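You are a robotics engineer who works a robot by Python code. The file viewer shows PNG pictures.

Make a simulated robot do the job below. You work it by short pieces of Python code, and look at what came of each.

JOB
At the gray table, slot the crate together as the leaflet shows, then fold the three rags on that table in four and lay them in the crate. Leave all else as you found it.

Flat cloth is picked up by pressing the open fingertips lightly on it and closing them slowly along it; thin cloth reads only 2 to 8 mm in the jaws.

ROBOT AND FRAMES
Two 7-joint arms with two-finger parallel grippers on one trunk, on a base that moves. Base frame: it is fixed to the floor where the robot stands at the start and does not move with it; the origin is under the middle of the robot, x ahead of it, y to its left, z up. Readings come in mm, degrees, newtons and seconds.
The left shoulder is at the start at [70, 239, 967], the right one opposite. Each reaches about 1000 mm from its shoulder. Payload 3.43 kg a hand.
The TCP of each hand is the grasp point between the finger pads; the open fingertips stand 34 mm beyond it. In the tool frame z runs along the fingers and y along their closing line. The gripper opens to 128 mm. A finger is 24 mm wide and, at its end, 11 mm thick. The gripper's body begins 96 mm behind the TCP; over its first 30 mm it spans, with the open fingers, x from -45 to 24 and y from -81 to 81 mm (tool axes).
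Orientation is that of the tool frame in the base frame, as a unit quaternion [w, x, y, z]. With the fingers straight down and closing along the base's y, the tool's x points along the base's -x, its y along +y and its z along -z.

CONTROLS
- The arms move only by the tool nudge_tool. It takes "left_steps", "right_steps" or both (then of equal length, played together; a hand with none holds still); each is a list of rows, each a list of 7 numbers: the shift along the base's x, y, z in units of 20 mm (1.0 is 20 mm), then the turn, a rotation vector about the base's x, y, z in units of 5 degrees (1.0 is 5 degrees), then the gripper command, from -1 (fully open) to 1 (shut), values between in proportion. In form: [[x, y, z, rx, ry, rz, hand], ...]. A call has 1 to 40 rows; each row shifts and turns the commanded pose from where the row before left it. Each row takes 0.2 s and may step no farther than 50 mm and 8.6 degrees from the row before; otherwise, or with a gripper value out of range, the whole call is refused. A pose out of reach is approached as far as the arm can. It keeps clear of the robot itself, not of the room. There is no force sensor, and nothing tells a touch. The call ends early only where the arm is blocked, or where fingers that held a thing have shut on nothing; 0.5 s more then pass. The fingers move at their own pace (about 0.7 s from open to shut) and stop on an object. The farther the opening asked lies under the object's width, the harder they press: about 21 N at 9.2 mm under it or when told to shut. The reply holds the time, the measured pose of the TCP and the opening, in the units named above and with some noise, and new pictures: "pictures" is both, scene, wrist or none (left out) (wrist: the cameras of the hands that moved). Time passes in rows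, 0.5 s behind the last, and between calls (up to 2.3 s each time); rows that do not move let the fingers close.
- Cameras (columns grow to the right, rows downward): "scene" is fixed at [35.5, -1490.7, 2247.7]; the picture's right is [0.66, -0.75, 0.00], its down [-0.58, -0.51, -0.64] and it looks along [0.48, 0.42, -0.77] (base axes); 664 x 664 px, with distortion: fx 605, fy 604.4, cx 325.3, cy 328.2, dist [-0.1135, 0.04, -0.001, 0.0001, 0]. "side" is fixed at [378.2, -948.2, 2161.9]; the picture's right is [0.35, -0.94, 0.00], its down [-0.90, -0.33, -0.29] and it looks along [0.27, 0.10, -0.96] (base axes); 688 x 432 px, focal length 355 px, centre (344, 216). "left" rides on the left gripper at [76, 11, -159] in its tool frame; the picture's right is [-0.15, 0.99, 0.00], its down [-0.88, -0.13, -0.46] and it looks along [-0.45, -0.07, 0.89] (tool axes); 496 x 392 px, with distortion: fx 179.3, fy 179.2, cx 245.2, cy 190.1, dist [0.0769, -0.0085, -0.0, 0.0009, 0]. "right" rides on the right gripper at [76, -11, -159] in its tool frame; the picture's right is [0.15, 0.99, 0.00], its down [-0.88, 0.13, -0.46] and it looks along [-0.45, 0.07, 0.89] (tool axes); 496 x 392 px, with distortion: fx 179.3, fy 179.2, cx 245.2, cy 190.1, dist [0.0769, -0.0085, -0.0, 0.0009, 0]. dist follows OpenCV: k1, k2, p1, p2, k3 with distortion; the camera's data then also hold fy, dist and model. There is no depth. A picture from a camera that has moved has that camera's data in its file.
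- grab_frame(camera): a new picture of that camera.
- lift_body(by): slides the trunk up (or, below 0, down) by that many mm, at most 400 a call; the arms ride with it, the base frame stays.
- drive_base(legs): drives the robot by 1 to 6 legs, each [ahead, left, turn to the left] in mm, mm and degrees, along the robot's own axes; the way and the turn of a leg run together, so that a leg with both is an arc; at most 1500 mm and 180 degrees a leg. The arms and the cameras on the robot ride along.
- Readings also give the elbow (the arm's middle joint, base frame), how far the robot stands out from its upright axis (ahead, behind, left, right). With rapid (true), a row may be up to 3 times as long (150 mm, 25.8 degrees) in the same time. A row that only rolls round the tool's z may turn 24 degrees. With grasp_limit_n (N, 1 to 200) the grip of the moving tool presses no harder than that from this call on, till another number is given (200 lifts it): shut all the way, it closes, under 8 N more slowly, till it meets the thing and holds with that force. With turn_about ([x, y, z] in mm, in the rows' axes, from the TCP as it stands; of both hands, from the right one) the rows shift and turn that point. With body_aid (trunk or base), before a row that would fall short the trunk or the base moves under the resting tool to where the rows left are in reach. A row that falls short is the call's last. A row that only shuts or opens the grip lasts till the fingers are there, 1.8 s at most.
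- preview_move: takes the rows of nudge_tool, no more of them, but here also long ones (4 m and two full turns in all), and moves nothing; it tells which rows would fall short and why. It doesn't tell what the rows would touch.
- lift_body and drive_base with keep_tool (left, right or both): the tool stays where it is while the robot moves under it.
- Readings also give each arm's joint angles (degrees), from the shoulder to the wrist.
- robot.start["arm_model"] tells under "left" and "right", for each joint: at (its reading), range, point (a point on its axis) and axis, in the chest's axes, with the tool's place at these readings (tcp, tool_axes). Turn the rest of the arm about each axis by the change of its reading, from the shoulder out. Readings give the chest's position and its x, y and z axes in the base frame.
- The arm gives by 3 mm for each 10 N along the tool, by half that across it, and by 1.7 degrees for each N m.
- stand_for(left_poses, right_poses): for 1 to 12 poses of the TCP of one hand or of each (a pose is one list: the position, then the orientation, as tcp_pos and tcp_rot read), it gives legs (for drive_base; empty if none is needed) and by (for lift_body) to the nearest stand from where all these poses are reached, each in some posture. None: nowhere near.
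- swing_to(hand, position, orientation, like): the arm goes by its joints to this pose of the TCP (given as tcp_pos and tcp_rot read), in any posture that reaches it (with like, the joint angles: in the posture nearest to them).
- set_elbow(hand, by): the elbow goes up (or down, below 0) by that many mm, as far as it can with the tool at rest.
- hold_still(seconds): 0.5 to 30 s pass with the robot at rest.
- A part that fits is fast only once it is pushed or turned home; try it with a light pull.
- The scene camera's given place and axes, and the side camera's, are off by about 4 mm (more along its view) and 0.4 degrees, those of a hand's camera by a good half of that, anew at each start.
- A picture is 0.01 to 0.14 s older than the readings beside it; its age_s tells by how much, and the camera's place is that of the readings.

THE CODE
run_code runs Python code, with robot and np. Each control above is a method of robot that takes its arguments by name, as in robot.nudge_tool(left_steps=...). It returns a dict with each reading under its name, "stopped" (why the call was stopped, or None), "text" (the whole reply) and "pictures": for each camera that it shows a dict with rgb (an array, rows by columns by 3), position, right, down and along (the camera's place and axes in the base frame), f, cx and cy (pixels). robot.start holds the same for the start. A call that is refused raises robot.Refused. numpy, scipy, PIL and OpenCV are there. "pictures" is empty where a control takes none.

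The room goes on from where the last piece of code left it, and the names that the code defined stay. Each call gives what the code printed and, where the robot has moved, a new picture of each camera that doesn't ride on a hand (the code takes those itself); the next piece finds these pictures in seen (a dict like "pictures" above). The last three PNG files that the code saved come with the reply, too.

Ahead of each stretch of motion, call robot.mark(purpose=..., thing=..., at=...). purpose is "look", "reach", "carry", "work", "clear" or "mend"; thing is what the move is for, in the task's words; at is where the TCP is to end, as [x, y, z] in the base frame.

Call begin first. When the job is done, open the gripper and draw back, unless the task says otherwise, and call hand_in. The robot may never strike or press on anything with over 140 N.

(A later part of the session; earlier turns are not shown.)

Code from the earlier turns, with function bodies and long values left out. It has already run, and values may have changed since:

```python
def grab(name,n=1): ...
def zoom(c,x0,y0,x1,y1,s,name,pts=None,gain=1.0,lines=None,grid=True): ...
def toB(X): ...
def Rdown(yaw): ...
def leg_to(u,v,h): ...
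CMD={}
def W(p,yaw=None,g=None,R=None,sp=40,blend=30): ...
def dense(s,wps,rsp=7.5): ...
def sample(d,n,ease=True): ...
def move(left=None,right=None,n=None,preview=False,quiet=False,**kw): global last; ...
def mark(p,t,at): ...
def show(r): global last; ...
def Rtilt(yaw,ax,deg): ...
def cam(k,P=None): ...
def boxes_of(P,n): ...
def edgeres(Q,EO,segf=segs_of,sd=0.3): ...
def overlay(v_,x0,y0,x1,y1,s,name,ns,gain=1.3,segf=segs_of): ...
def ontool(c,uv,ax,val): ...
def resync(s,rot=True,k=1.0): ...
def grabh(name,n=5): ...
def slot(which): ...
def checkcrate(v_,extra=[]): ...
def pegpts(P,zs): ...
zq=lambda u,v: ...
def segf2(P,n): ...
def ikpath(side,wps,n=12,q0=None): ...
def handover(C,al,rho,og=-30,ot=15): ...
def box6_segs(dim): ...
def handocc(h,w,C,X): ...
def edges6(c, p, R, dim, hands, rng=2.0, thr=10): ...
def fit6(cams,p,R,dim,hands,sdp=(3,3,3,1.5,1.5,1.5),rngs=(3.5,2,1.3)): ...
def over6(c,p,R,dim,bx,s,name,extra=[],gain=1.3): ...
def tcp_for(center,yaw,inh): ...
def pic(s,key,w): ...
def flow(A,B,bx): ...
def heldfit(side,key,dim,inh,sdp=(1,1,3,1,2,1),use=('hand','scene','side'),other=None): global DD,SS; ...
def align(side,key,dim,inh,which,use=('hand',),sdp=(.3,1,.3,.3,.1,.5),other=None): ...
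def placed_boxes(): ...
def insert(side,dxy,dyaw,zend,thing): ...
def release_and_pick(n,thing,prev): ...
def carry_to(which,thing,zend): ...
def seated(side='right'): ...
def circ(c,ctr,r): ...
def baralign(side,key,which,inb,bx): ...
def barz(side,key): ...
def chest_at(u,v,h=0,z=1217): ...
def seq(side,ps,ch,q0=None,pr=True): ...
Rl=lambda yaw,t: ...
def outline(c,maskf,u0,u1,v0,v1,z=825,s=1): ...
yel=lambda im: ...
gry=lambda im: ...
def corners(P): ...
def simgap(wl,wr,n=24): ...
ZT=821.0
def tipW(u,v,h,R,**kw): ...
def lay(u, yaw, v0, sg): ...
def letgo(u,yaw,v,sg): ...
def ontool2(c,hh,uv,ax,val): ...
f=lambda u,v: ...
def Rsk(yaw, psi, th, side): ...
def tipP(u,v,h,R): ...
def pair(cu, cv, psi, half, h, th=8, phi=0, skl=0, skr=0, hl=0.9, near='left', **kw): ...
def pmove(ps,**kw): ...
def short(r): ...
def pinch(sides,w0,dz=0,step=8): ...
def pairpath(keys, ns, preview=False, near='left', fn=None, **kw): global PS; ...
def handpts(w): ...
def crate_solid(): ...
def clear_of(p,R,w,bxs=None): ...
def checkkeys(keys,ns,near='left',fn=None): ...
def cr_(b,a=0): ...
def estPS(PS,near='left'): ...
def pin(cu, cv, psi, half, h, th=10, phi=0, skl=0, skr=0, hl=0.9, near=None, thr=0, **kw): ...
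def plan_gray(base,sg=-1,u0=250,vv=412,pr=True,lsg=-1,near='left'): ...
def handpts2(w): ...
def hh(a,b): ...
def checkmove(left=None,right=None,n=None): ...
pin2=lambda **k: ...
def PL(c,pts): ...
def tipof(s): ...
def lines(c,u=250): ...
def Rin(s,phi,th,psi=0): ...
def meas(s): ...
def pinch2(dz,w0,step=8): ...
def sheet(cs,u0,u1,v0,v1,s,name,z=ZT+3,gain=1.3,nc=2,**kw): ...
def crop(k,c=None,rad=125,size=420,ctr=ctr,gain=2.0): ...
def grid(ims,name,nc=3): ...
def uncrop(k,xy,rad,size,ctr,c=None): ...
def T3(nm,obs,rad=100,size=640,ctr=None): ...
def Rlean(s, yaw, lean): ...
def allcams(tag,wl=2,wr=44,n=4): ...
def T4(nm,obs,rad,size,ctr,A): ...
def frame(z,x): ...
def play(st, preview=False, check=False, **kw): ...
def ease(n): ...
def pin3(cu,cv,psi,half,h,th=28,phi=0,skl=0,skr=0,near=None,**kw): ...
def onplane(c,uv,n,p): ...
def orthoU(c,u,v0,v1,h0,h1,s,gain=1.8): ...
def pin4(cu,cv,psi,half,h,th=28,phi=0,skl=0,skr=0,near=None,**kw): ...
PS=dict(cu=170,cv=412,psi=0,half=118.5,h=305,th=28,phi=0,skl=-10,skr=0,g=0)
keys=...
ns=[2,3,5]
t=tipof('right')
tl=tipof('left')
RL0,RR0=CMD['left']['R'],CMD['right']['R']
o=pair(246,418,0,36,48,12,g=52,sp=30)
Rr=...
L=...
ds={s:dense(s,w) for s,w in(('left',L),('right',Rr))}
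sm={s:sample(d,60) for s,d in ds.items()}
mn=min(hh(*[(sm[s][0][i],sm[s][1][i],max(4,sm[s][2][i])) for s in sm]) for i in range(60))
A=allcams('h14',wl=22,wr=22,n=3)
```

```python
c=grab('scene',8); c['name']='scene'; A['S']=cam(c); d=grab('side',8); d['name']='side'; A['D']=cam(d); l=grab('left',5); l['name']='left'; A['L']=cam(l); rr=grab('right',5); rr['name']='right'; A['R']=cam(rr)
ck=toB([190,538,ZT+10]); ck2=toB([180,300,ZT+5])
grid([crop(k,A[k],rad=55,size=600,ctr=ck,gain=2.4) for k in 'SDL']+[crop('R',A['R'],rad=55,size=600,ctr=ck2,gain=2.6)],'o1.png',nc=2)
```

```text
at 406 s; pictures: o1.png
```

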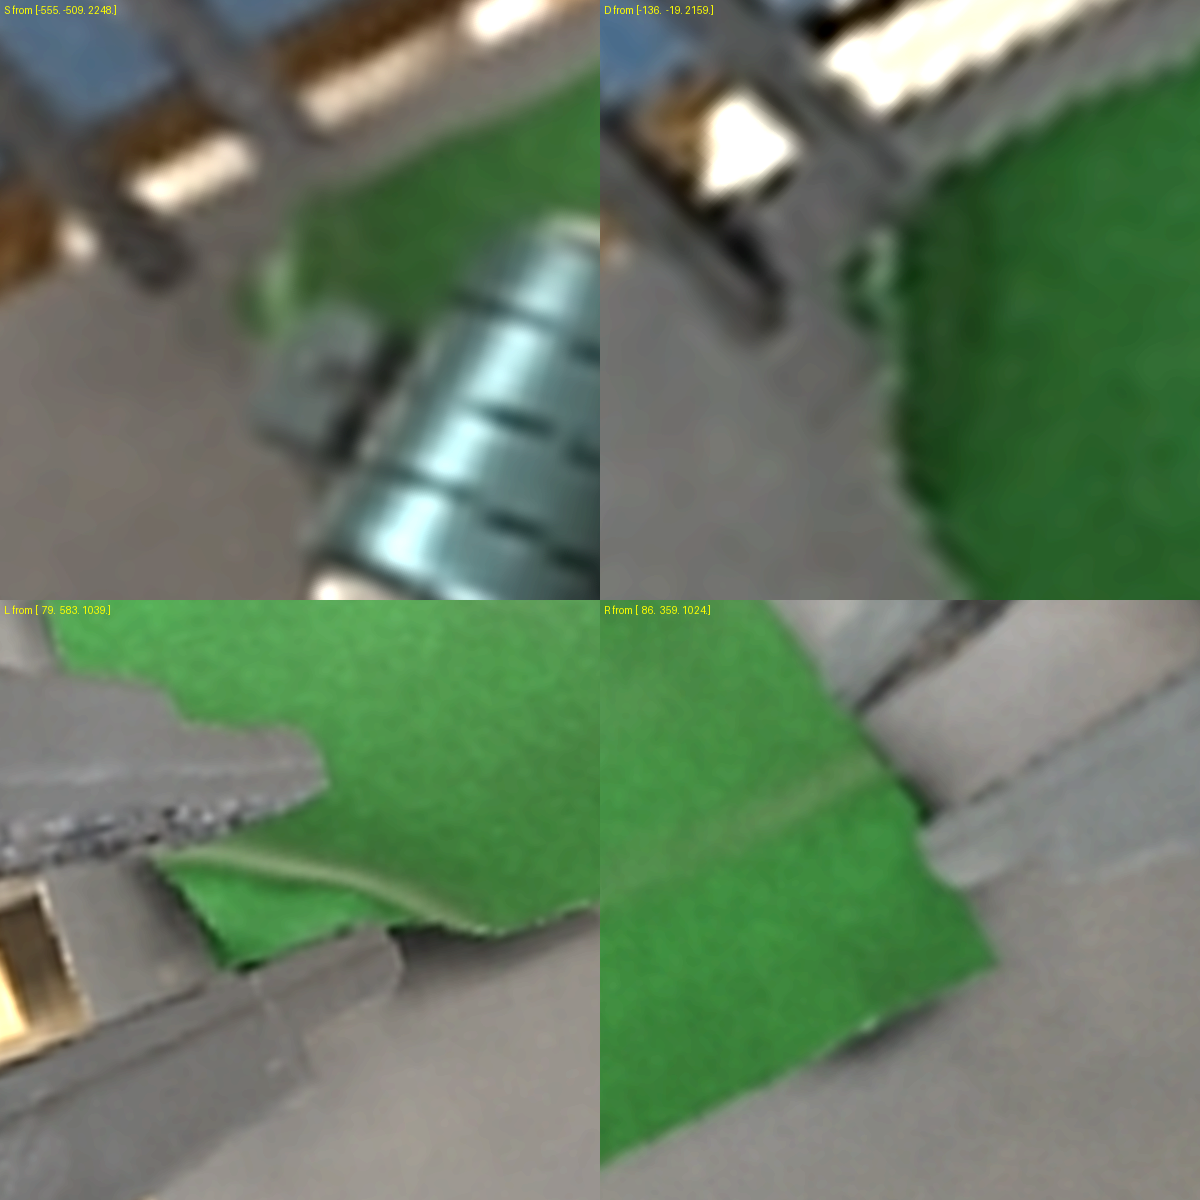

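```python
Rb=Rin('right',12,0,2)
L=[tipW(188,537,52,Rdown(56),g=36,sp=14)]
Rr=[tipW(181,305,30,Rin('right',18,0,2),g=4,sp=12,blend=6),tipW(179.3,313,7,Rb,g=0,sp=12,blend=0),tipW(179.3,313,0.6,Rb,g=0,sp=4)]
checkmove(L,Rr)
mark('mend','green rag',Rr[-1]['p'])
e0=meas('right')-CMD['right']['p']; print(e0)
r=move(L,Rr)
print((meas('right')-CMD['right']['p']).round(2))
A=allcams('h15',wl=36,wr=1,n=4)
grid([crop(k,A[k],rad=55,size=600,ctr=ck,gain=2.4) for k in 'SDL']+[crop('R',A['R'],rad=55,size=600,ctr=ck2,gain=2.6)],'o1.png',nc=2)
```

```text
8 rows (hands, crate, table): [(150, 62, 24), (123, 71, 25), (99, 74, 20), (78, 74, 13), (58, 74, 5), (40, 73, 2), (23, 73, -1), (16, 72, -2)]
[-1.08973054 -1.31724027  0.95795301]
left T [187.7 534.1 907.1] yaw 55.97 tilt 0.26 w 36.0 q [104, 32, -121, 116, -90, 64, -43] elb [ 103.  828. 1291.]
right T [171.6 311.1 856.1] yaw -88.16 tilt 12.07 w 0.0 q [83, 27, -104, 121, -117, 80, 7] elb [ 124.  -21. 1163.]
robot [-337.  384.] -0.3 chest z 1217.5 t 408.6 stopped: None
 err left [-0.3 -2.9  0.1] [ 0.01  0.26 -0.03]
 err right [-0.6 -1.7  1.2] [ 0.08 -0.06 -0.16]
[-0.59 -1.79  1.26]
at 409 s; pictures: scene, side, o1.png
```

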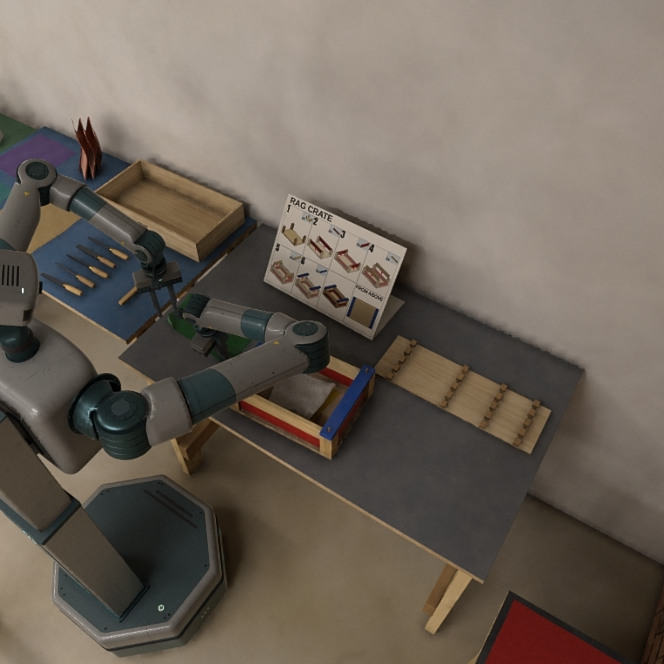

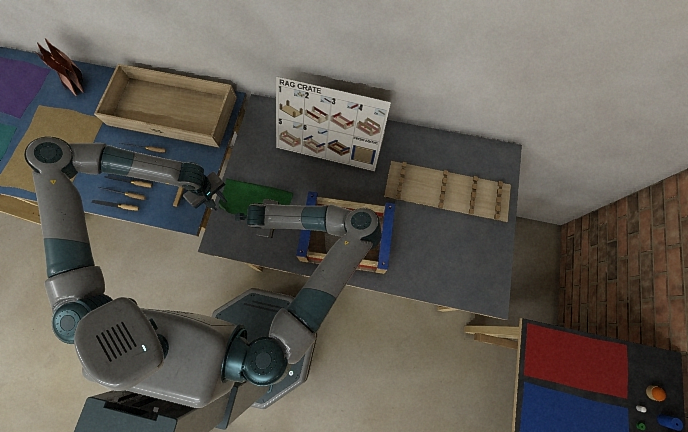

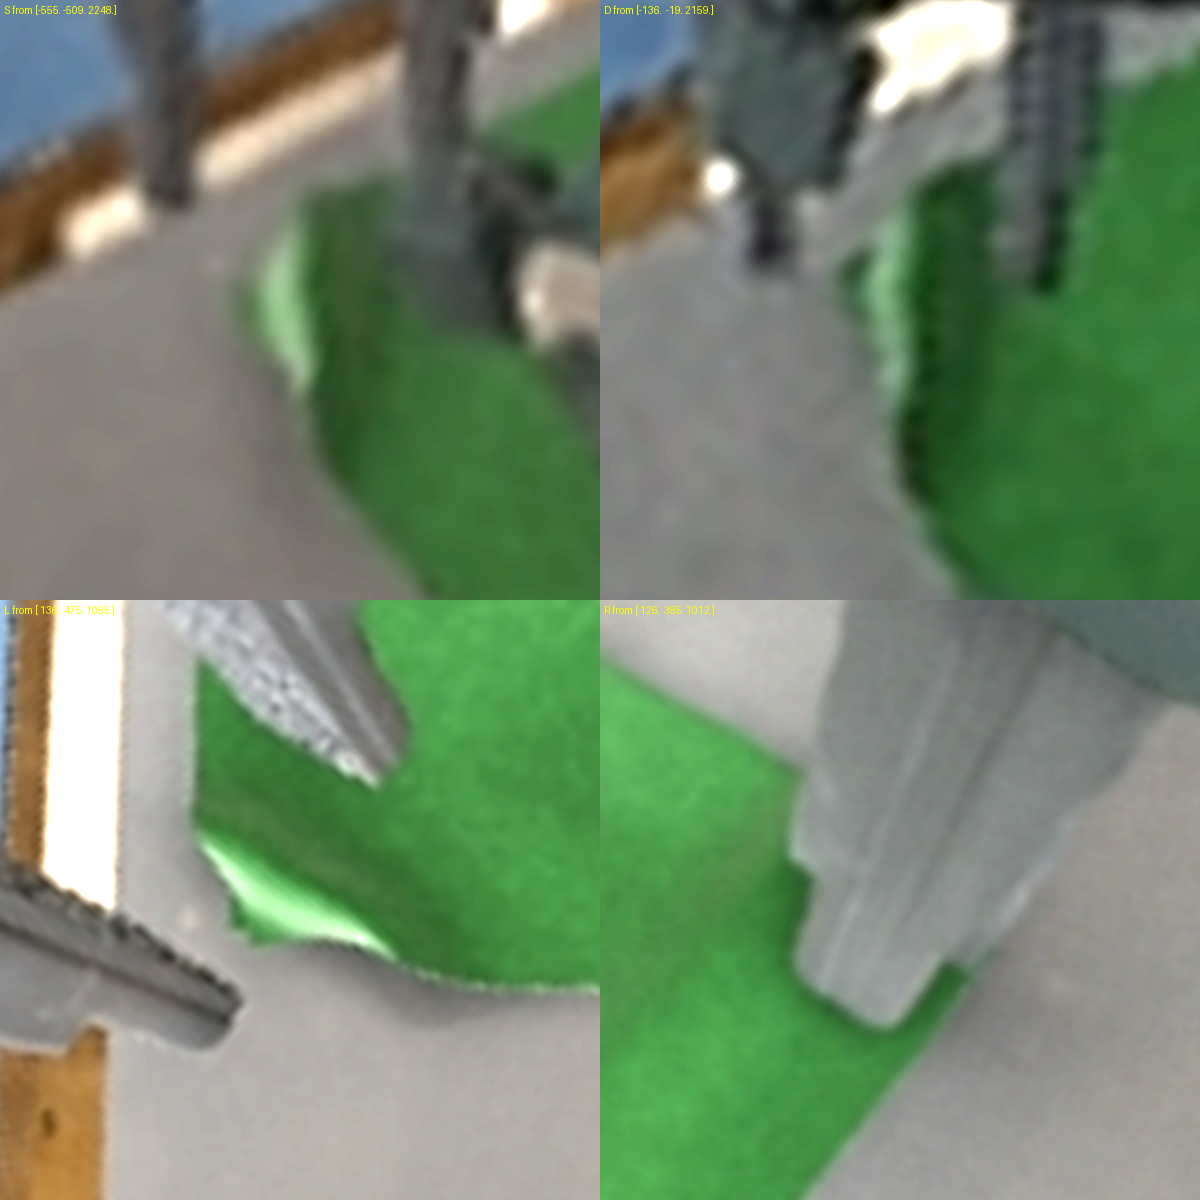

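```python
a=(55,600,ck,A)
cr1=T4('crest',[('S',(303,290)),('D',(905,290)),('L',(290,885))],*a)
T4('tip',[('L',(250,945)),('S',(250,320)),('D',(860,320))],*a)
eL=meas('left')-CMD['left']['p']; print(eL)
q=cr1[:2]+np.array([3,-2])-eL[:2]
L=[tipW(q[0],q[1],26,Rdown(36),g=6,sp=12,blend=6),tipW(q[0],q[1],7,Rdown(34),g=6,sp=10,blend=0),tipW(q[0],q[1],1.6-eL[2],Rdown(34),g=6,sp=4)]
checkmove(left=L)
```

```text
crest [193. 540.   9.] [[0.1, 0.0], [-0.1, -0.1], [0.2, -0.3]]
tip [185. 548.  -3.] [[-2.0, -1.5], [-0.0, 0.4], [-1.0, -0.3]]
[-0.05392018 -1.97807789  0.1146976 ]
7 rows (hands, crate, table): [(18, 72, -2), (26, 72, -2), (35, 72, -2), (37, 72, -2), (38, 72, -2), (38, 72, -2), (38, 72, -2)]
at 409 s; pictures: none, as the robot has not moved
```

```python
mark('mend','green rag',L[-1]['p'])
r=move(left=L)
print((meas('left')-CMD['left']['p']-eL).round(2))
p=CMD['right']['p']
mark('mend','green rag',p+[20,-3,0])
r=move(right=[W(p+[20,-3,-0.5],R=CMD['right']['R'],g=0,sp=6)])
A=allcams('h16',wl=6,wr=1,n=3)
sheet([A[k] for k in 'LRDS'],130,380,230,590,1.7,'o1.png',gain=1.7)
```

```text
left T [194.9 537.5 856.5] yaw 33.74 tilt 0.34 w 5.9 q [99, 32, -123, 113, -94, 61, -66] elb [ 111.  822. 1260.]
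right T [171.5 311.1 856.1] yaw -88.16 tilt 12.07 w 0.0 q [83, 27, -104, 121, -117, 80, 7] elb [ 124.  -21. 1164.]
robot [-337.  384.] -0.3 chest z 1218.0 t 410.8 stopped: None
 err left [-0.7 -2.4  0. ] [-0.08  0.34 -0.26]
[-0.32  0.28 -0.11]
left T [194.8 537.6 856.5] yaw 33.74 tilt 0.34 w 5.9 q [99, 32, -123, 113, -94, 61, -66] elb [ 111.  822. 1260.]
right T [190.2 308.7 856.1] yaw -88.23 tilt 11.83 w 0.0 q [84, 27, -104, 118, -116, 79, 4] elb [ 124.  -23. 1166.]
robot [-337.  384.] -0.3 chest z 1218.0 t 412.3 stopped: None
 err right [-2.1 -1.   1.7] [ 0.19  0.18 -0.23]
at 412 s; pictures: scene, side, o1.png
```

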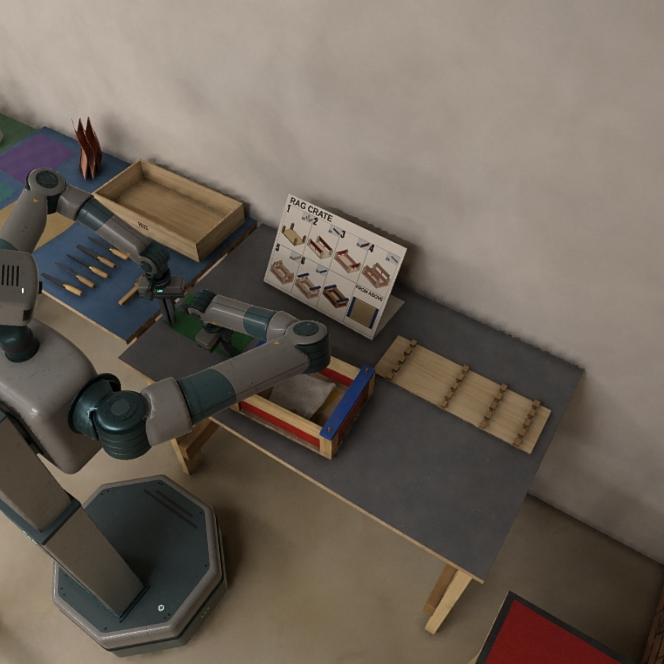

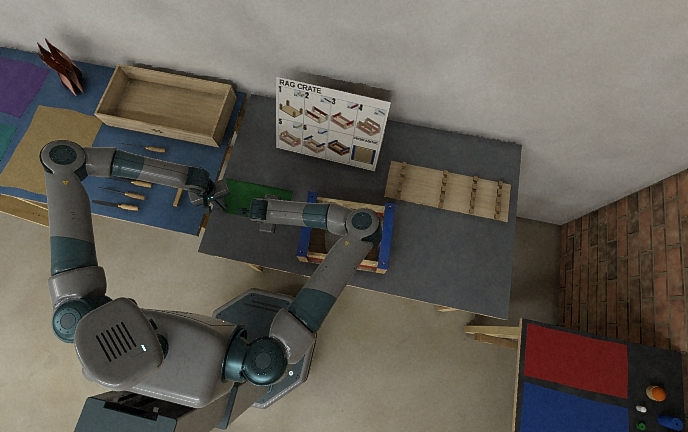

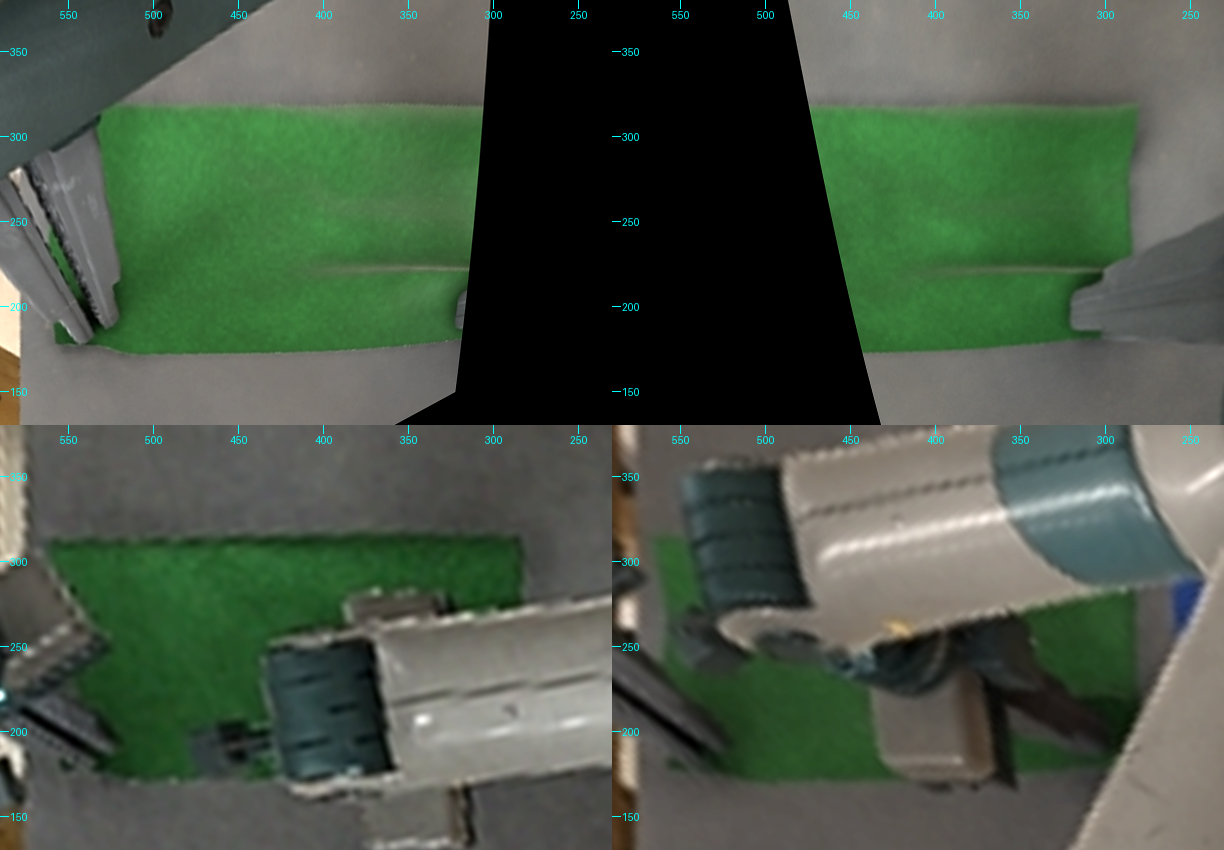

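```python
t=tipof('right'); tl=tipof('left'); RL0,RR0=CMD['left']['R'],CMD['right']['R']
o=pair(247,422,0,35,46,12,g=52,sp=30)
Rr=[tipW(t[0],t[1],14,RR0,g=0,sp=8,blend=5),tipW(228,305,62,Rtilt(252,[0,1,0],-5),g=22,sp=30,blend=25),tipW(303,345,74,pair(0,0,24,0,0,8)['right']['R'],g=46,sp=36,blend=30),o['right']]
L=[tipW(tl[0],tl[1],14,RL0,g=6,sp=8,blend=5),tipW(183,535,58,pair(0,0,24,0,0,4)['left']['R'],g=24,sp=14,blend=20),tipW(184,485,68,pair(0,0,12,0,0,9)['left']['R'],g=46,sp=14,blend=25),o['left']]
checkmove(L,Rr); move(L,Rr,preview=True)
def minhh(L,Rr):
    ds={s:dense(s,w) for s,w in(('left',L),('right',Rr))}; sm={s:sample(d,50) for s,d in ds.items()}
    return min(hh(*[(sm[s][0][i],sm[s][1][i],max(4,sm[s][2][i])) for s in sm]) for i in range(50))
mn=minhh(L,Rr); print(mn)
if mn>22:
    mark('reach','green rag',o['left']['p'])
    r=move(L,Rr)
    A=allcams('h17',wl=52,wr=52,n=3)
    sheet([A[k] for k in 'LRDS'],130,380,230,590,1.7,'o1.png',gain=1.7)
```

```text
16 rows (hands, crate, table): [(42, 69, 2), (42, 72, 9), (43, 79, 17), (59, 88, 26), (57, 87, 35), (64, 86, 44), (69, 87, 52), (80, 90, 58), (70, 92, 61), (69, 96, 62), (63, 101, 63), (59, 107, 63), (62, 124, 60), (54, 144, 54), (39, 160, 47), (35, 167, 44)]
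16 rows: every row is in reach
35.449178844599594
left T [204.4 419.8 901.7] yaw 0.12 tilt 11.96 w 52.4 q [103, 17, -120, 115, -103, 62, -78] elb [ 145.  717. 1299.]
right T [288.5 420.8 900.8] yaw 179.97 tilt 12.32 w 52.7 q [84, 6, -93, 70, -84, 90, 64] elb [ 159.  134. 1171.]
robot [-337.  384.] -0.3 chest z 1218.4 t 416.1 stopped: None
 err left [-0.6 -2.2  0.5] [-0.18  0.04  0.08]
 err right [-0.6 -1.2  0.5] [-0.15  0.32  0.  ]
at 416 s; pictures: scene, side, o1.png
```

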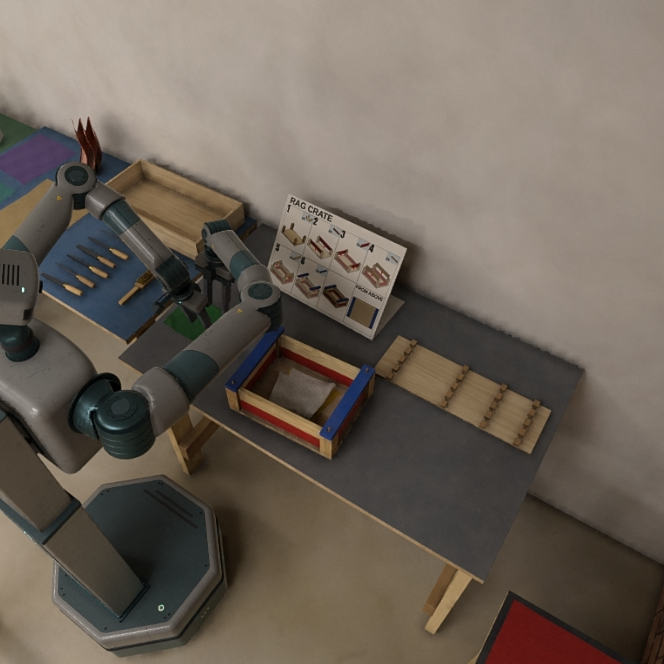

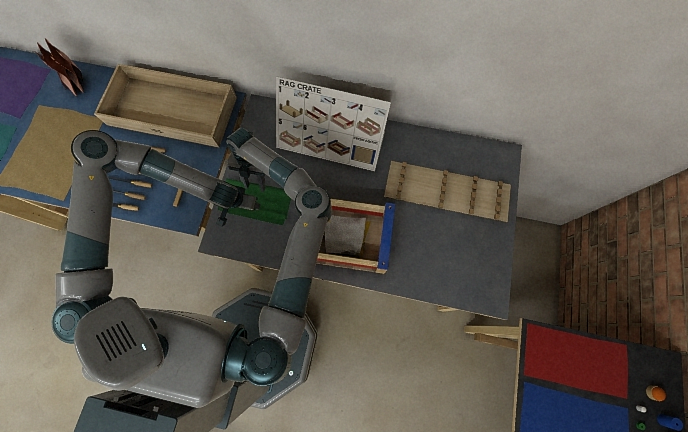

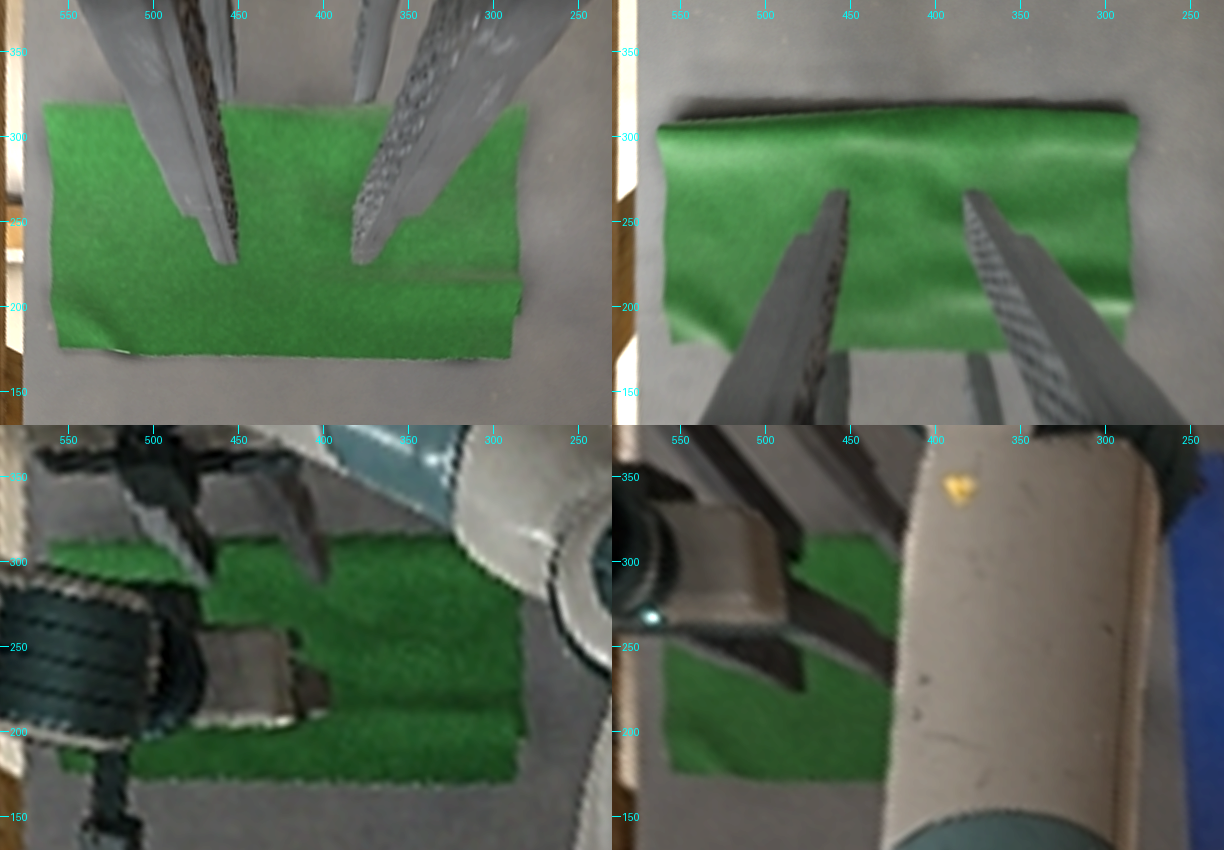

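```python
e0={s:meas(s)-CMD[s]['p'] for s in CMD}; print(e0)
G3=dict(cu=249,cv=424.0,psi=0,half=31.5,th=12)
ps=[pair(h=10,g=52,sp=20,blend=0,**G3),pair(h=0.8,g=52,sp=5,**G3)]
mark('reach','green rag',ps[-1]['left']['p'])
r=pmove(ps)
print({s:(meas(s)-CMD[s]['p']-e0[s]).round(2) for s in CMD})
cl=pic('left','Lh18',52); crr=pic('right','Rh18',52)
sheet([cl,crr],130,380,230,590,1.7,'o1.png',gain=1.7)
```

```text
{'left': array([-0.57686167, -2.3047456 ,  0.90885697]), 'right': array([ 0.34626214, -1.61786516,  0.23200411])}
left T [209.8 422.1 857.5] yaw 0.12 tilt 12.07 w 52.4 q [99, 16, -122, 113, -108, 61, -78] elb [ 151.  713. 1264.]
right T [286.9 422.6 856.5] yaw 179.76 tilt 11.97 w 51.5 q [80, 5, -95, 68, -86, 87, 63] elb [ 154.  139. 1145.]
robot [-337.  384.] -0.3 chest z 1218.5 t 417.8 stopped: None
 err left [-0.6 -1.9  1.5] [-0.18 -0.07  0.08]
 err right [-0.7 -1.4  1.4] [ 0.03 -0.03 -0.25]
{'left': array([-0.05,  0.1 ,  0.88]), 'right': array([-0.02, -0.33,  0.99])}
at 418 s; pictures: scene, side, o1.png
```

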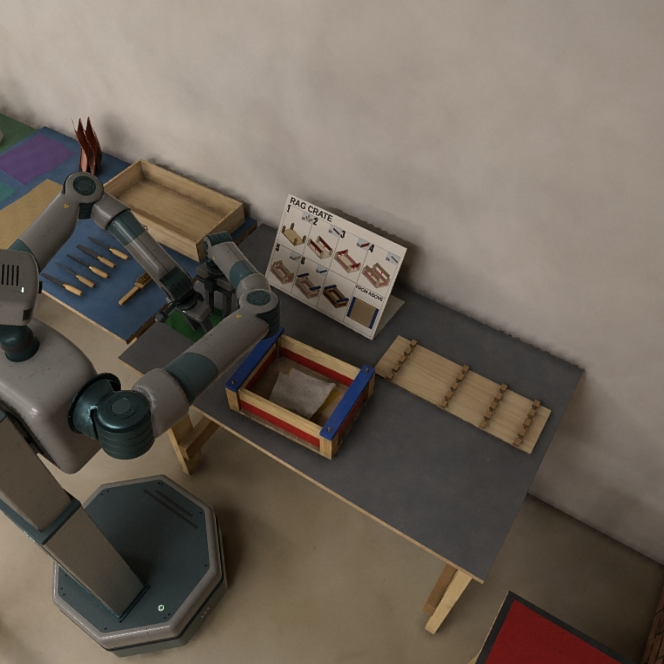

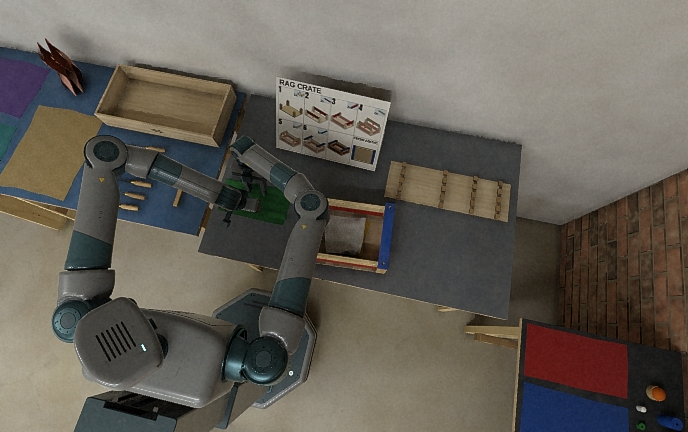

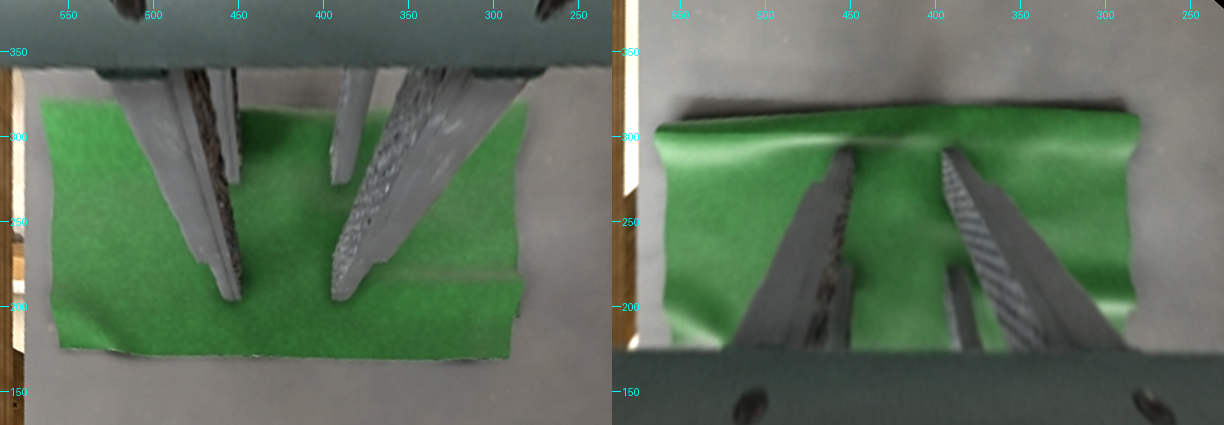

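```python
mark('work','green rag',CMD['left']['p'])
r=pinch2({'left':-0.5,'right':-0.4},52)
cl=pic('left','Lh19',3); crr=pic('right','Rh19',3)
sheet([cl,crr],130,380,230,590,1.7,'o1.png',gain=1.7)
grid([zoom(c,190,100,300,220,5,'o2.png',gain=2.0) for c in(cl,crr)],'o2.png',nc=2)
```

```text
left T [210.2 421.5 857.5] yaw -0.01 tilt 12.08 w 10.5 q [99, 16, -122, 112, -108, 61, -78] elb [ 151.  712. 1264.]
right T [287.1 423.2 856.5] yaw -179.90 tilt 11.97 w 5.9 q [80, 5, -95, 67, -86, 87, 62] elb [ 155.  140. 1145.]
robot [-337.  384.] -0.3 chest z 1218.5 t 419.8 stopped: None
 err left [-0.3 -2.7  2.3]
 err right [ 0.6 -1.4  1.6]
at 420 s; pictures: scene, side, o1.png, o2.png
```

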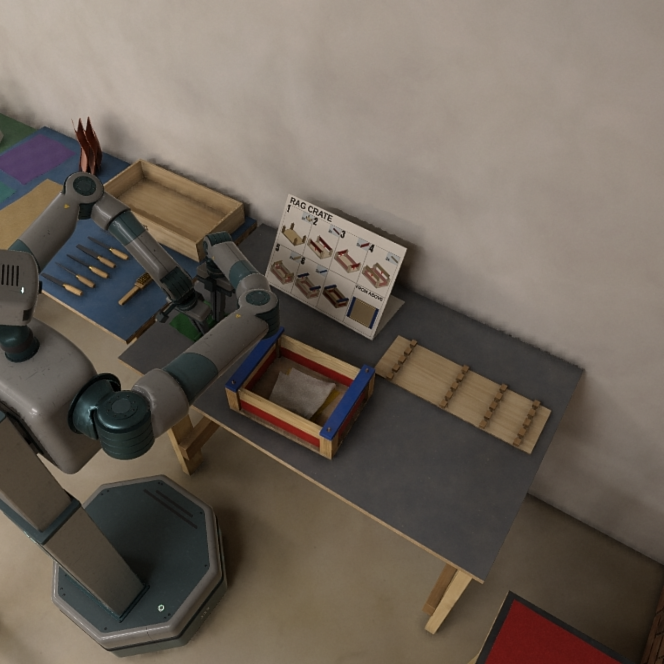

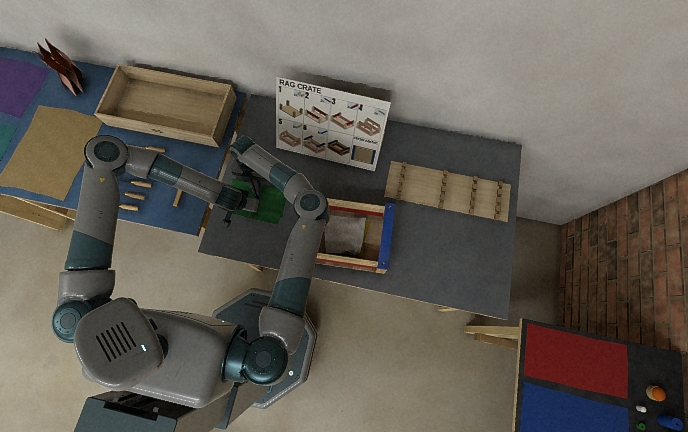

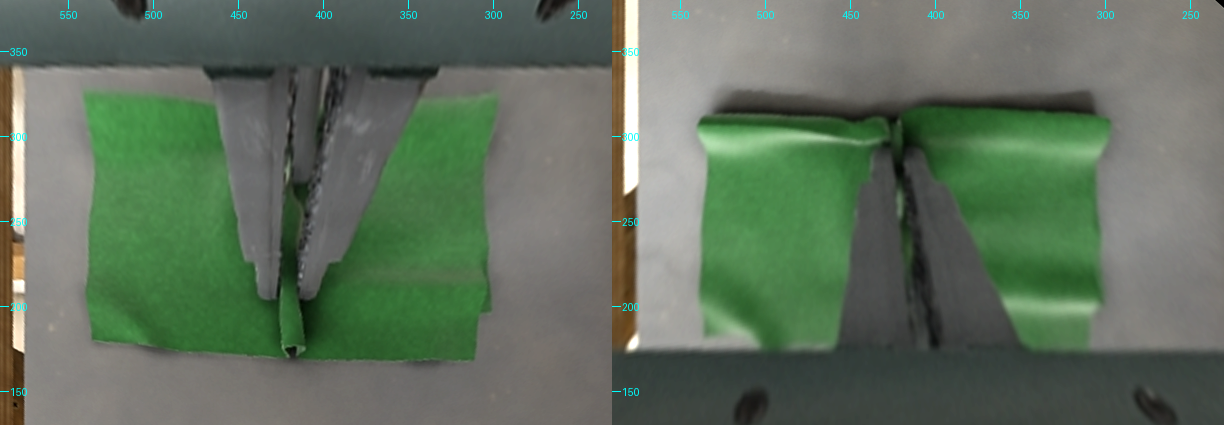

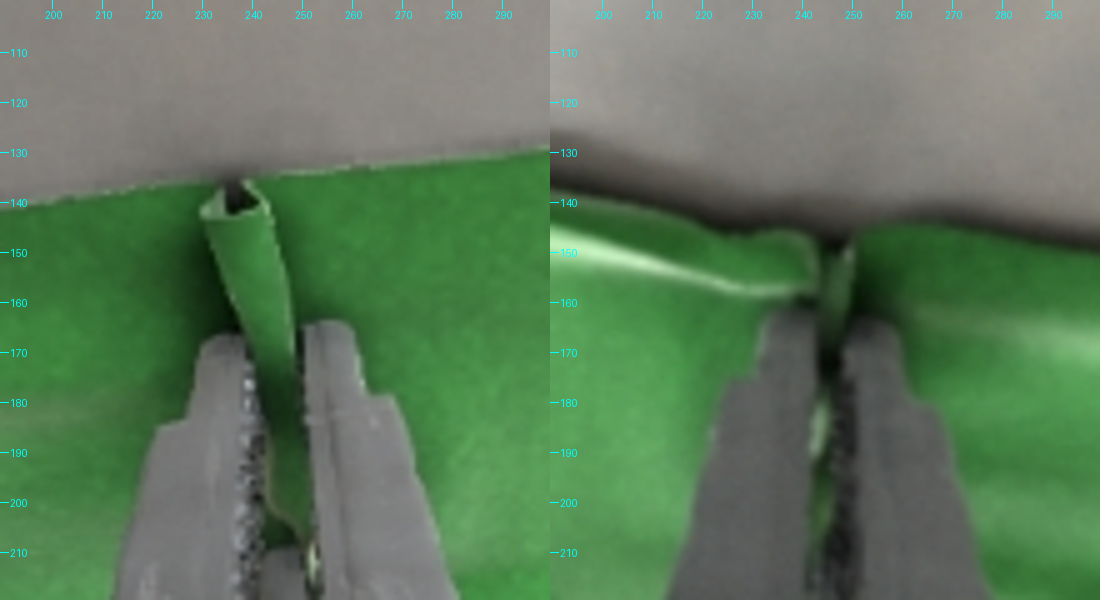

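```python
KH=[dict(h=222,phi=13,psi=3.6,**cr_(-70,6)),dict(h=166,phi=25,**cr_(-78,6)),dict(h=148,phi=27,**cr_(-56,6)),dict(h=134,phi=25,**cr_(-16,6)),dict(h=114,phi=20,**cr_(4,6)),dict(h=80,phi=15,**cr_(26,6)),dict(h=41,phi=11,**cr_(46,6))]
base=(-337,50); cur=dict(cu=0,cv=0,psi=3.6,half=31.5,h=0,th=12,phi=0)
for s in('left','right'):
    ps=[]
    for k in KH:
        cur=cur|k; o=pair(**cur)[s]; ps.append(('h%d'%cur['h'],o['p'],o['R']))
    seq(s,ps,chest_at(*base))
PS=dict(G3,h=0.4,phi=0,g=0)
keys=[PS,dict(h=12),dict(h=130,cu=240,cv=416),dict(h=235,cu=210,cv=365,psi=2),dict(h=282,cu=187,cv=302,psi=3.3)]
ns=[2,5,4,3]
r=pairpath(keys,ns,preview=True)
if 'every row' in r['text']:
    mark('carry','green rag',[150,300,1137])
    r=pairpath(keys,ns)
    cl=pic('left','Lh20',3); crr=pic('right','Rh20',3)
    grid([zoom(c,170,70,320,220,4,'o2.png',gain=1.6) for c in(cl,crr)],'o2.png',nc=2)
```

```text
left h222 [114, 12, -102, 117, -88, 65, -69] err 0.0 [ 124.  346. 1386.]
   left h166 [104, 17, -104, 124, -106, 57, -60] err 0.0 [ 141.  389. 1310.]
   left h148 [101, 21, -105, 127, -111, 55, -60] err 0.0 [ 137.  419. 1290.]
   left h134 [101, 26, -107, 130, -112, 55, -62] err 0.0 [ 126.  450. 1286.]
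   left h114 [102, 25, -110, 129, -111, 58, -63] err 0.0 [ 128.  445. 1287.]
   left h80 [100, 24, -113, 129, -113, 60, -63] err 0.0 [ 132.  439. 1276.]
   left h41 [97, 23, -116, 128, -116, 62, -63] err 0.0 [ 136.  434. 1256.]
   right h222 [100, 17, -92, 91, -73, 107, 72] err 0.0 [ 145. -283. 1292.]
   right h166 [97, 11, -100, 89, -78, 109, 75] err 0.0 [ 156. -241. 1268.]
   right h148 [96, 7, -101, 86, -79, 109, 77] err 0.0 [ 160. -211. 1257.]
   right h134 [94, 3, -100, 82, -79, 108, 77] err 0.0 [ 162. -181. 1246.]
   right h114 [92, 4, -99, 82, -80, 104, 77] err 0.0 [ 162. -183. 1231.]
   right h80 [89, 4, -99, 81, -82, 99, 76] err 0.0 [ 162. -182. 1207.]
   right h41 [85, 3, -99, 80, -84, 94, 75] err 0.0 [ 161. -178. 1180.]
14 rows: every row is in reach
left T [ 148.4  297.4 1137.2] yaw 3.12 tilt 12.09 w 10.5 q [124, 5, -102, 108, -72, 75, -78] elb [  95.  625. 1451.]
right T [ 224.8  303.3 1136.6] yaw -176.93 tilt 12.14 w 3.1 q [105, 23, -89, 92, -65, 101, 68] elb [ 123.    6. 1327.]
robot [-337.  384.] -0.3 chest z 1218.1 t 424.0 stopped: None
 err left [-0.1 -2.4  0. ]
 err right [-0.7 -0.9  0.3]
at 424 s; pictures: scene, side, o2.png
```

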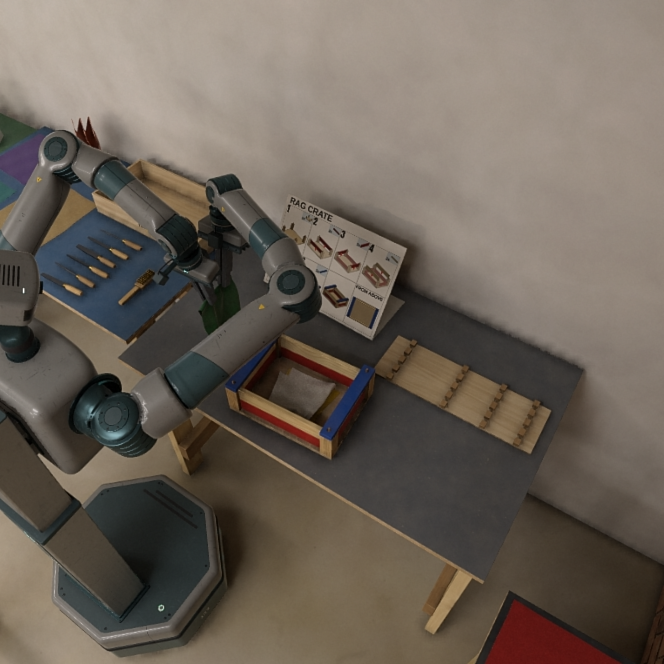

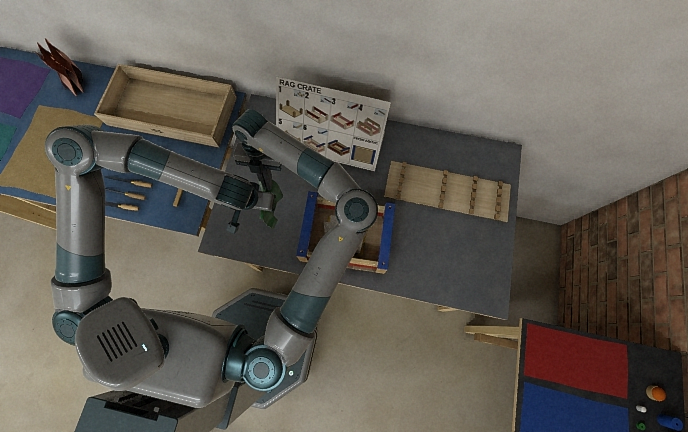

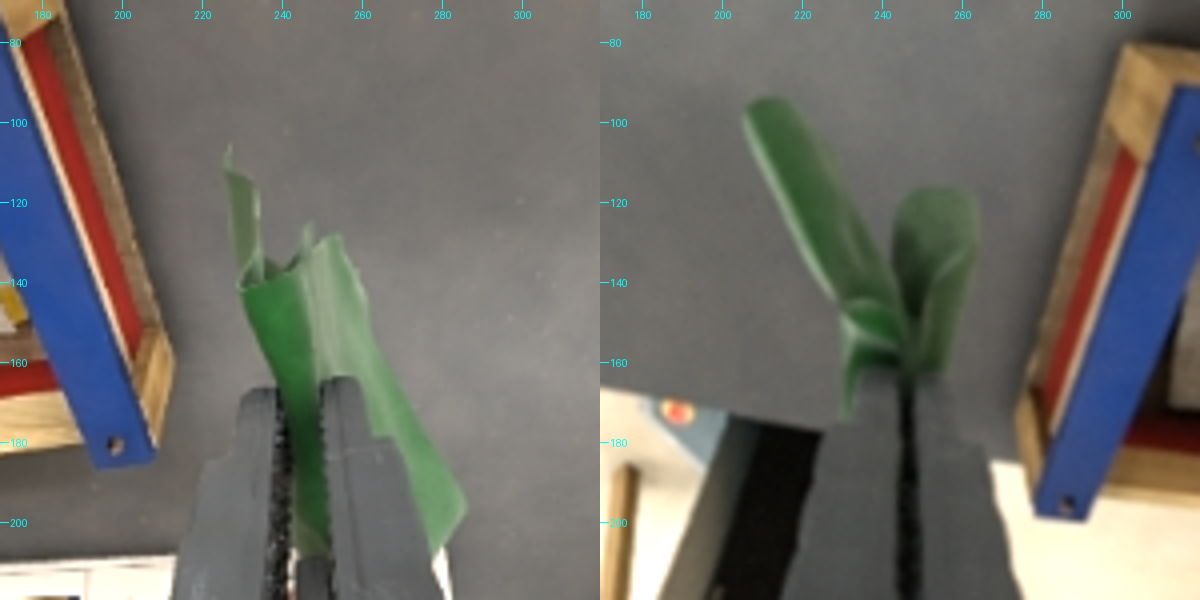

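```python
A=allcams('h21',wl=10,wr=3,n=3)
ch=toB([187,302,ZT+215])
grid([crop(k,A[k],rad=130,size=600,ctr=ch,gain=g) for k,g in zip('SDRL',(2.2,2.2,1.8,1.6))],'o1.png',nc=2)
```

```text
at 425 s; pictures: o1.png
```

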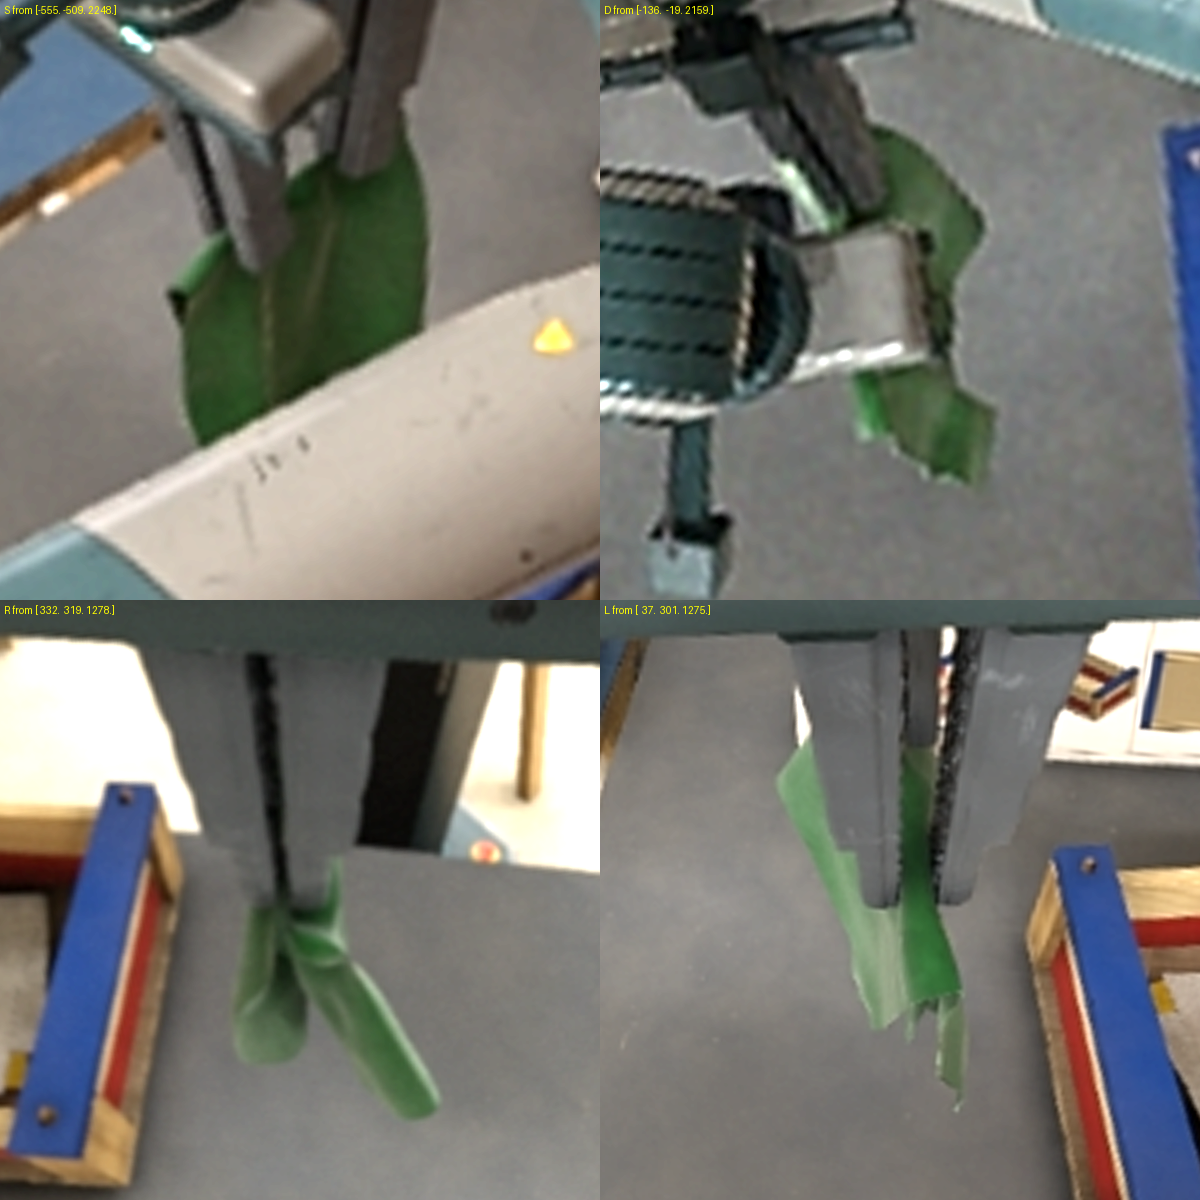

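```python
a=(130,600,ch,A)
T4('+v far',[('R',(438,1105)),('L',(779,785))],*a)
T4('-v far',[('R',(262,1060)),('D',(986,232))],*a)
T4('-v near',[('L',(958,1110)),('D',(980,485))],*a)
T4('fold near',[('L',(935,997)),('D',(868,440)),('S',(172,295))],*a)
print(tipof('left')-[0,0,ZT],tipof('right')-[0,0,ZT])
```

```text
+v far [264. 365. 202.] [[0.2, 0.0], [0.1, -0.0]]
-v far [237. 286. 137.] [[2.0, -0.7], [-1.0, 0.2]]
-v near [110. 277. 173.] [[0.3, 1.4], [-0.1, 0.6]]
fold near [109. 293. 286.] [[1.1, -1.8], [0.6, 0.2], [0.1, -0.8]]
[155.55223278 300.18673315 282.9       ] [218.44776722 303.81326685 282.        ]
at 425 s; pictures: none, as the robot has not moved
```

```python
KH=[dict(h=222,phi=-10,psi=3.6,**cr_(52,5)),dict(h=172,phi=-18,**cr_(54,5)),dict(h=151,phi=-20,**cr_(40,5)),dict(h=134,phi=-20,**cr_(6,5)),dict(h=114,phi=-18,**cr_(-14,5)),dict(h=80,phi=-14,**cr_(-36,5)),dict(h=43,phi=-11,**cr_(-54,5))]
for base in [(-337,150),(-337,125)]:
  cur=dict(cu=0,cv=0,psi=3.6,half=31.5,h=0,th=12,phi=0); print(base)
  for s in('left','right'):
    ps=[]
    for k in KH:
        cur=cur|k; o=pair(**cur)[s]; ps.append(('h%d'%cur['h'],o['p'],o['R']))
    seq(s,ps,chest_at(*base))
checkkeys([dict(PS,cu=187,cv=60)]+KH+[dict(h=49,g=24,**cr_(-56,5)),dict(h=56,phi=-4,g=24,**cr_(-80,5)),dict(h=105,phi=-2,g=26,**cr_(-70,5))],[2]*10)
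```

```text
(-337, 150)
   left h222 [121, -1, -108, 107, -73, 78, -77] err 0.0 [ 106.  352. 1427.]
   left h172 [117, -8, -113, 103, -74, 81, -77] err 0.0 [ 113.  304. 1398.]
   left h151 [115, -11, -114, 99, -74, 82, -77] err 0.0 [ 114.  278. 1381.]
   left h134 [113, -16, -115, 93, -74, 82, -78] err 0.0 [ 111.  246. 1361.]
   left h114 [110, -18, -115, 91, -76, 80, -78] err 0.0 [ 112.  234. 1345.]
   left h80 [107, -19, -117, 90, -80, 76, -76] err 0.0 [ 116.  227. 1321.]
   left h43 [103, -20, -119, 88, -83, 72, -74] err 0.0 [ 118.  218. 1295.]
   right h222 [97, 27, -88, 97, -68, 90, 66] err 0.0 [ 124. -256. 1272.]
   right h172 [91, 32, -87, 99, -70, 82, 62] err 0.0 [ 114. -285. 1226.]
   right h151 [88, 34, -87, 100, -71, 80, 59] err 0.0 [ 105. -302. 1209.]
   right h134 [87, 38, -88, 100, -71, 80, 55] err 0.0 [  90. -326. 1200.]
   right h114 [86, 39, -89, 100, -73, 81, 54] err 0.0 [  85. -333. 1195.]
   right h80 [85, 39, -92, 100, -77, 81, 53] err 0.0 [  83. -334. 1186.]
   right h43 [83, 39, -94, 99, -80, 80, 53] err 0.0 [  81. -334. 1172.]
(-337, 125)
   left h222 [121, 2, -108, 110, -74, 78, -77] err 0.0 [ 106.  350. 1430.]
   left h172 [117, -5, -113, 107, -75, 80, -76] err 0.0 [ 115.  302. 1402.]
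   left h151 [115, -8, -115, 103, -76, 81, -76] err 0.0 [ 118.  276. 1385.]
   left h134 [113, -13, -115, 97, -76, 81, -77] err 0.0 [ 116.  243. 1366.]
   left h114 [111, -15, -116, 95, -77, 79, -76] err 0.0 [ 118.  231. 1350.]
   left h80 [108, -16, -117, 94, -81, 75, -74] err 0.0 [ 123.  224. 1326.]
   left h43 [104, -17, -119, 92, -85, 71, -72] err 0.0 [ 126.  215. 1299.]
   right h222 [97, 24, -88, 96, -68, 90, 67] err 0.0 [ 133. -260. 1273.]
   right h172 [91, 29, -87, 98, -70, 82, 63] err 0.0 [ 124. -290. 1226.]
   right h151 [88, 31, -87, 99, -71, 80, 61] err 0.0 [ 115. -308. 1209.]
   right h134 [87, 35, -88, 100, -72, 80, 57] err 0.0 [ 101. -333. 1200.]
   right h114 [86, 36, -89, 100, -74, 80, 56] err 0.0 [  96. -340. 1194.]
   right h80 [85, 37, -92, 99, -77, 80, 56] err 0.0 [  95. -342. 1185.]
   right h43 [83, 37, -94, 98, -81, 80, 55] err 0.0 [  93. -342. 1172.]
clearance (crate, table): [[150, 247], [122, 217], [98, 188], [79, 166], [70, 153], [64, 144], [59, 136], [54, 127], [51, 118], [49, 108], [45, 92], [40, 74], [36, 52], [26, 38], [28, 39], [27, 42], [19, 46], [13, 52], [16, 70], [32, 102]]
at 425 s; pictures: none, as the robot has not moved
```

```python
mark('carry','green rag',[148,40,1137])
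r=robot.drive_base(legs=[leg_to(-339,126,0)]); show(r)
```

```text
left T [ 149.    50.4 1137. ] yaw 3.83 tilt 12.10 w 10.5 q [124, 5, -102, 108, -72, 75, -78] elb [  92.  377. 1451.]
right T [ 225.7   56.4 1137. ] yaw -176.21 tilt 12.02 w 3.1 q [105, 23, -89, 92, -65, 101, 68] elb [ 128. -244. 1327.]
robot [-334.  132.] 0.9 chest z 1218.1 t 427.5 stopped: None
at 428 s; pictures: scene, side
```

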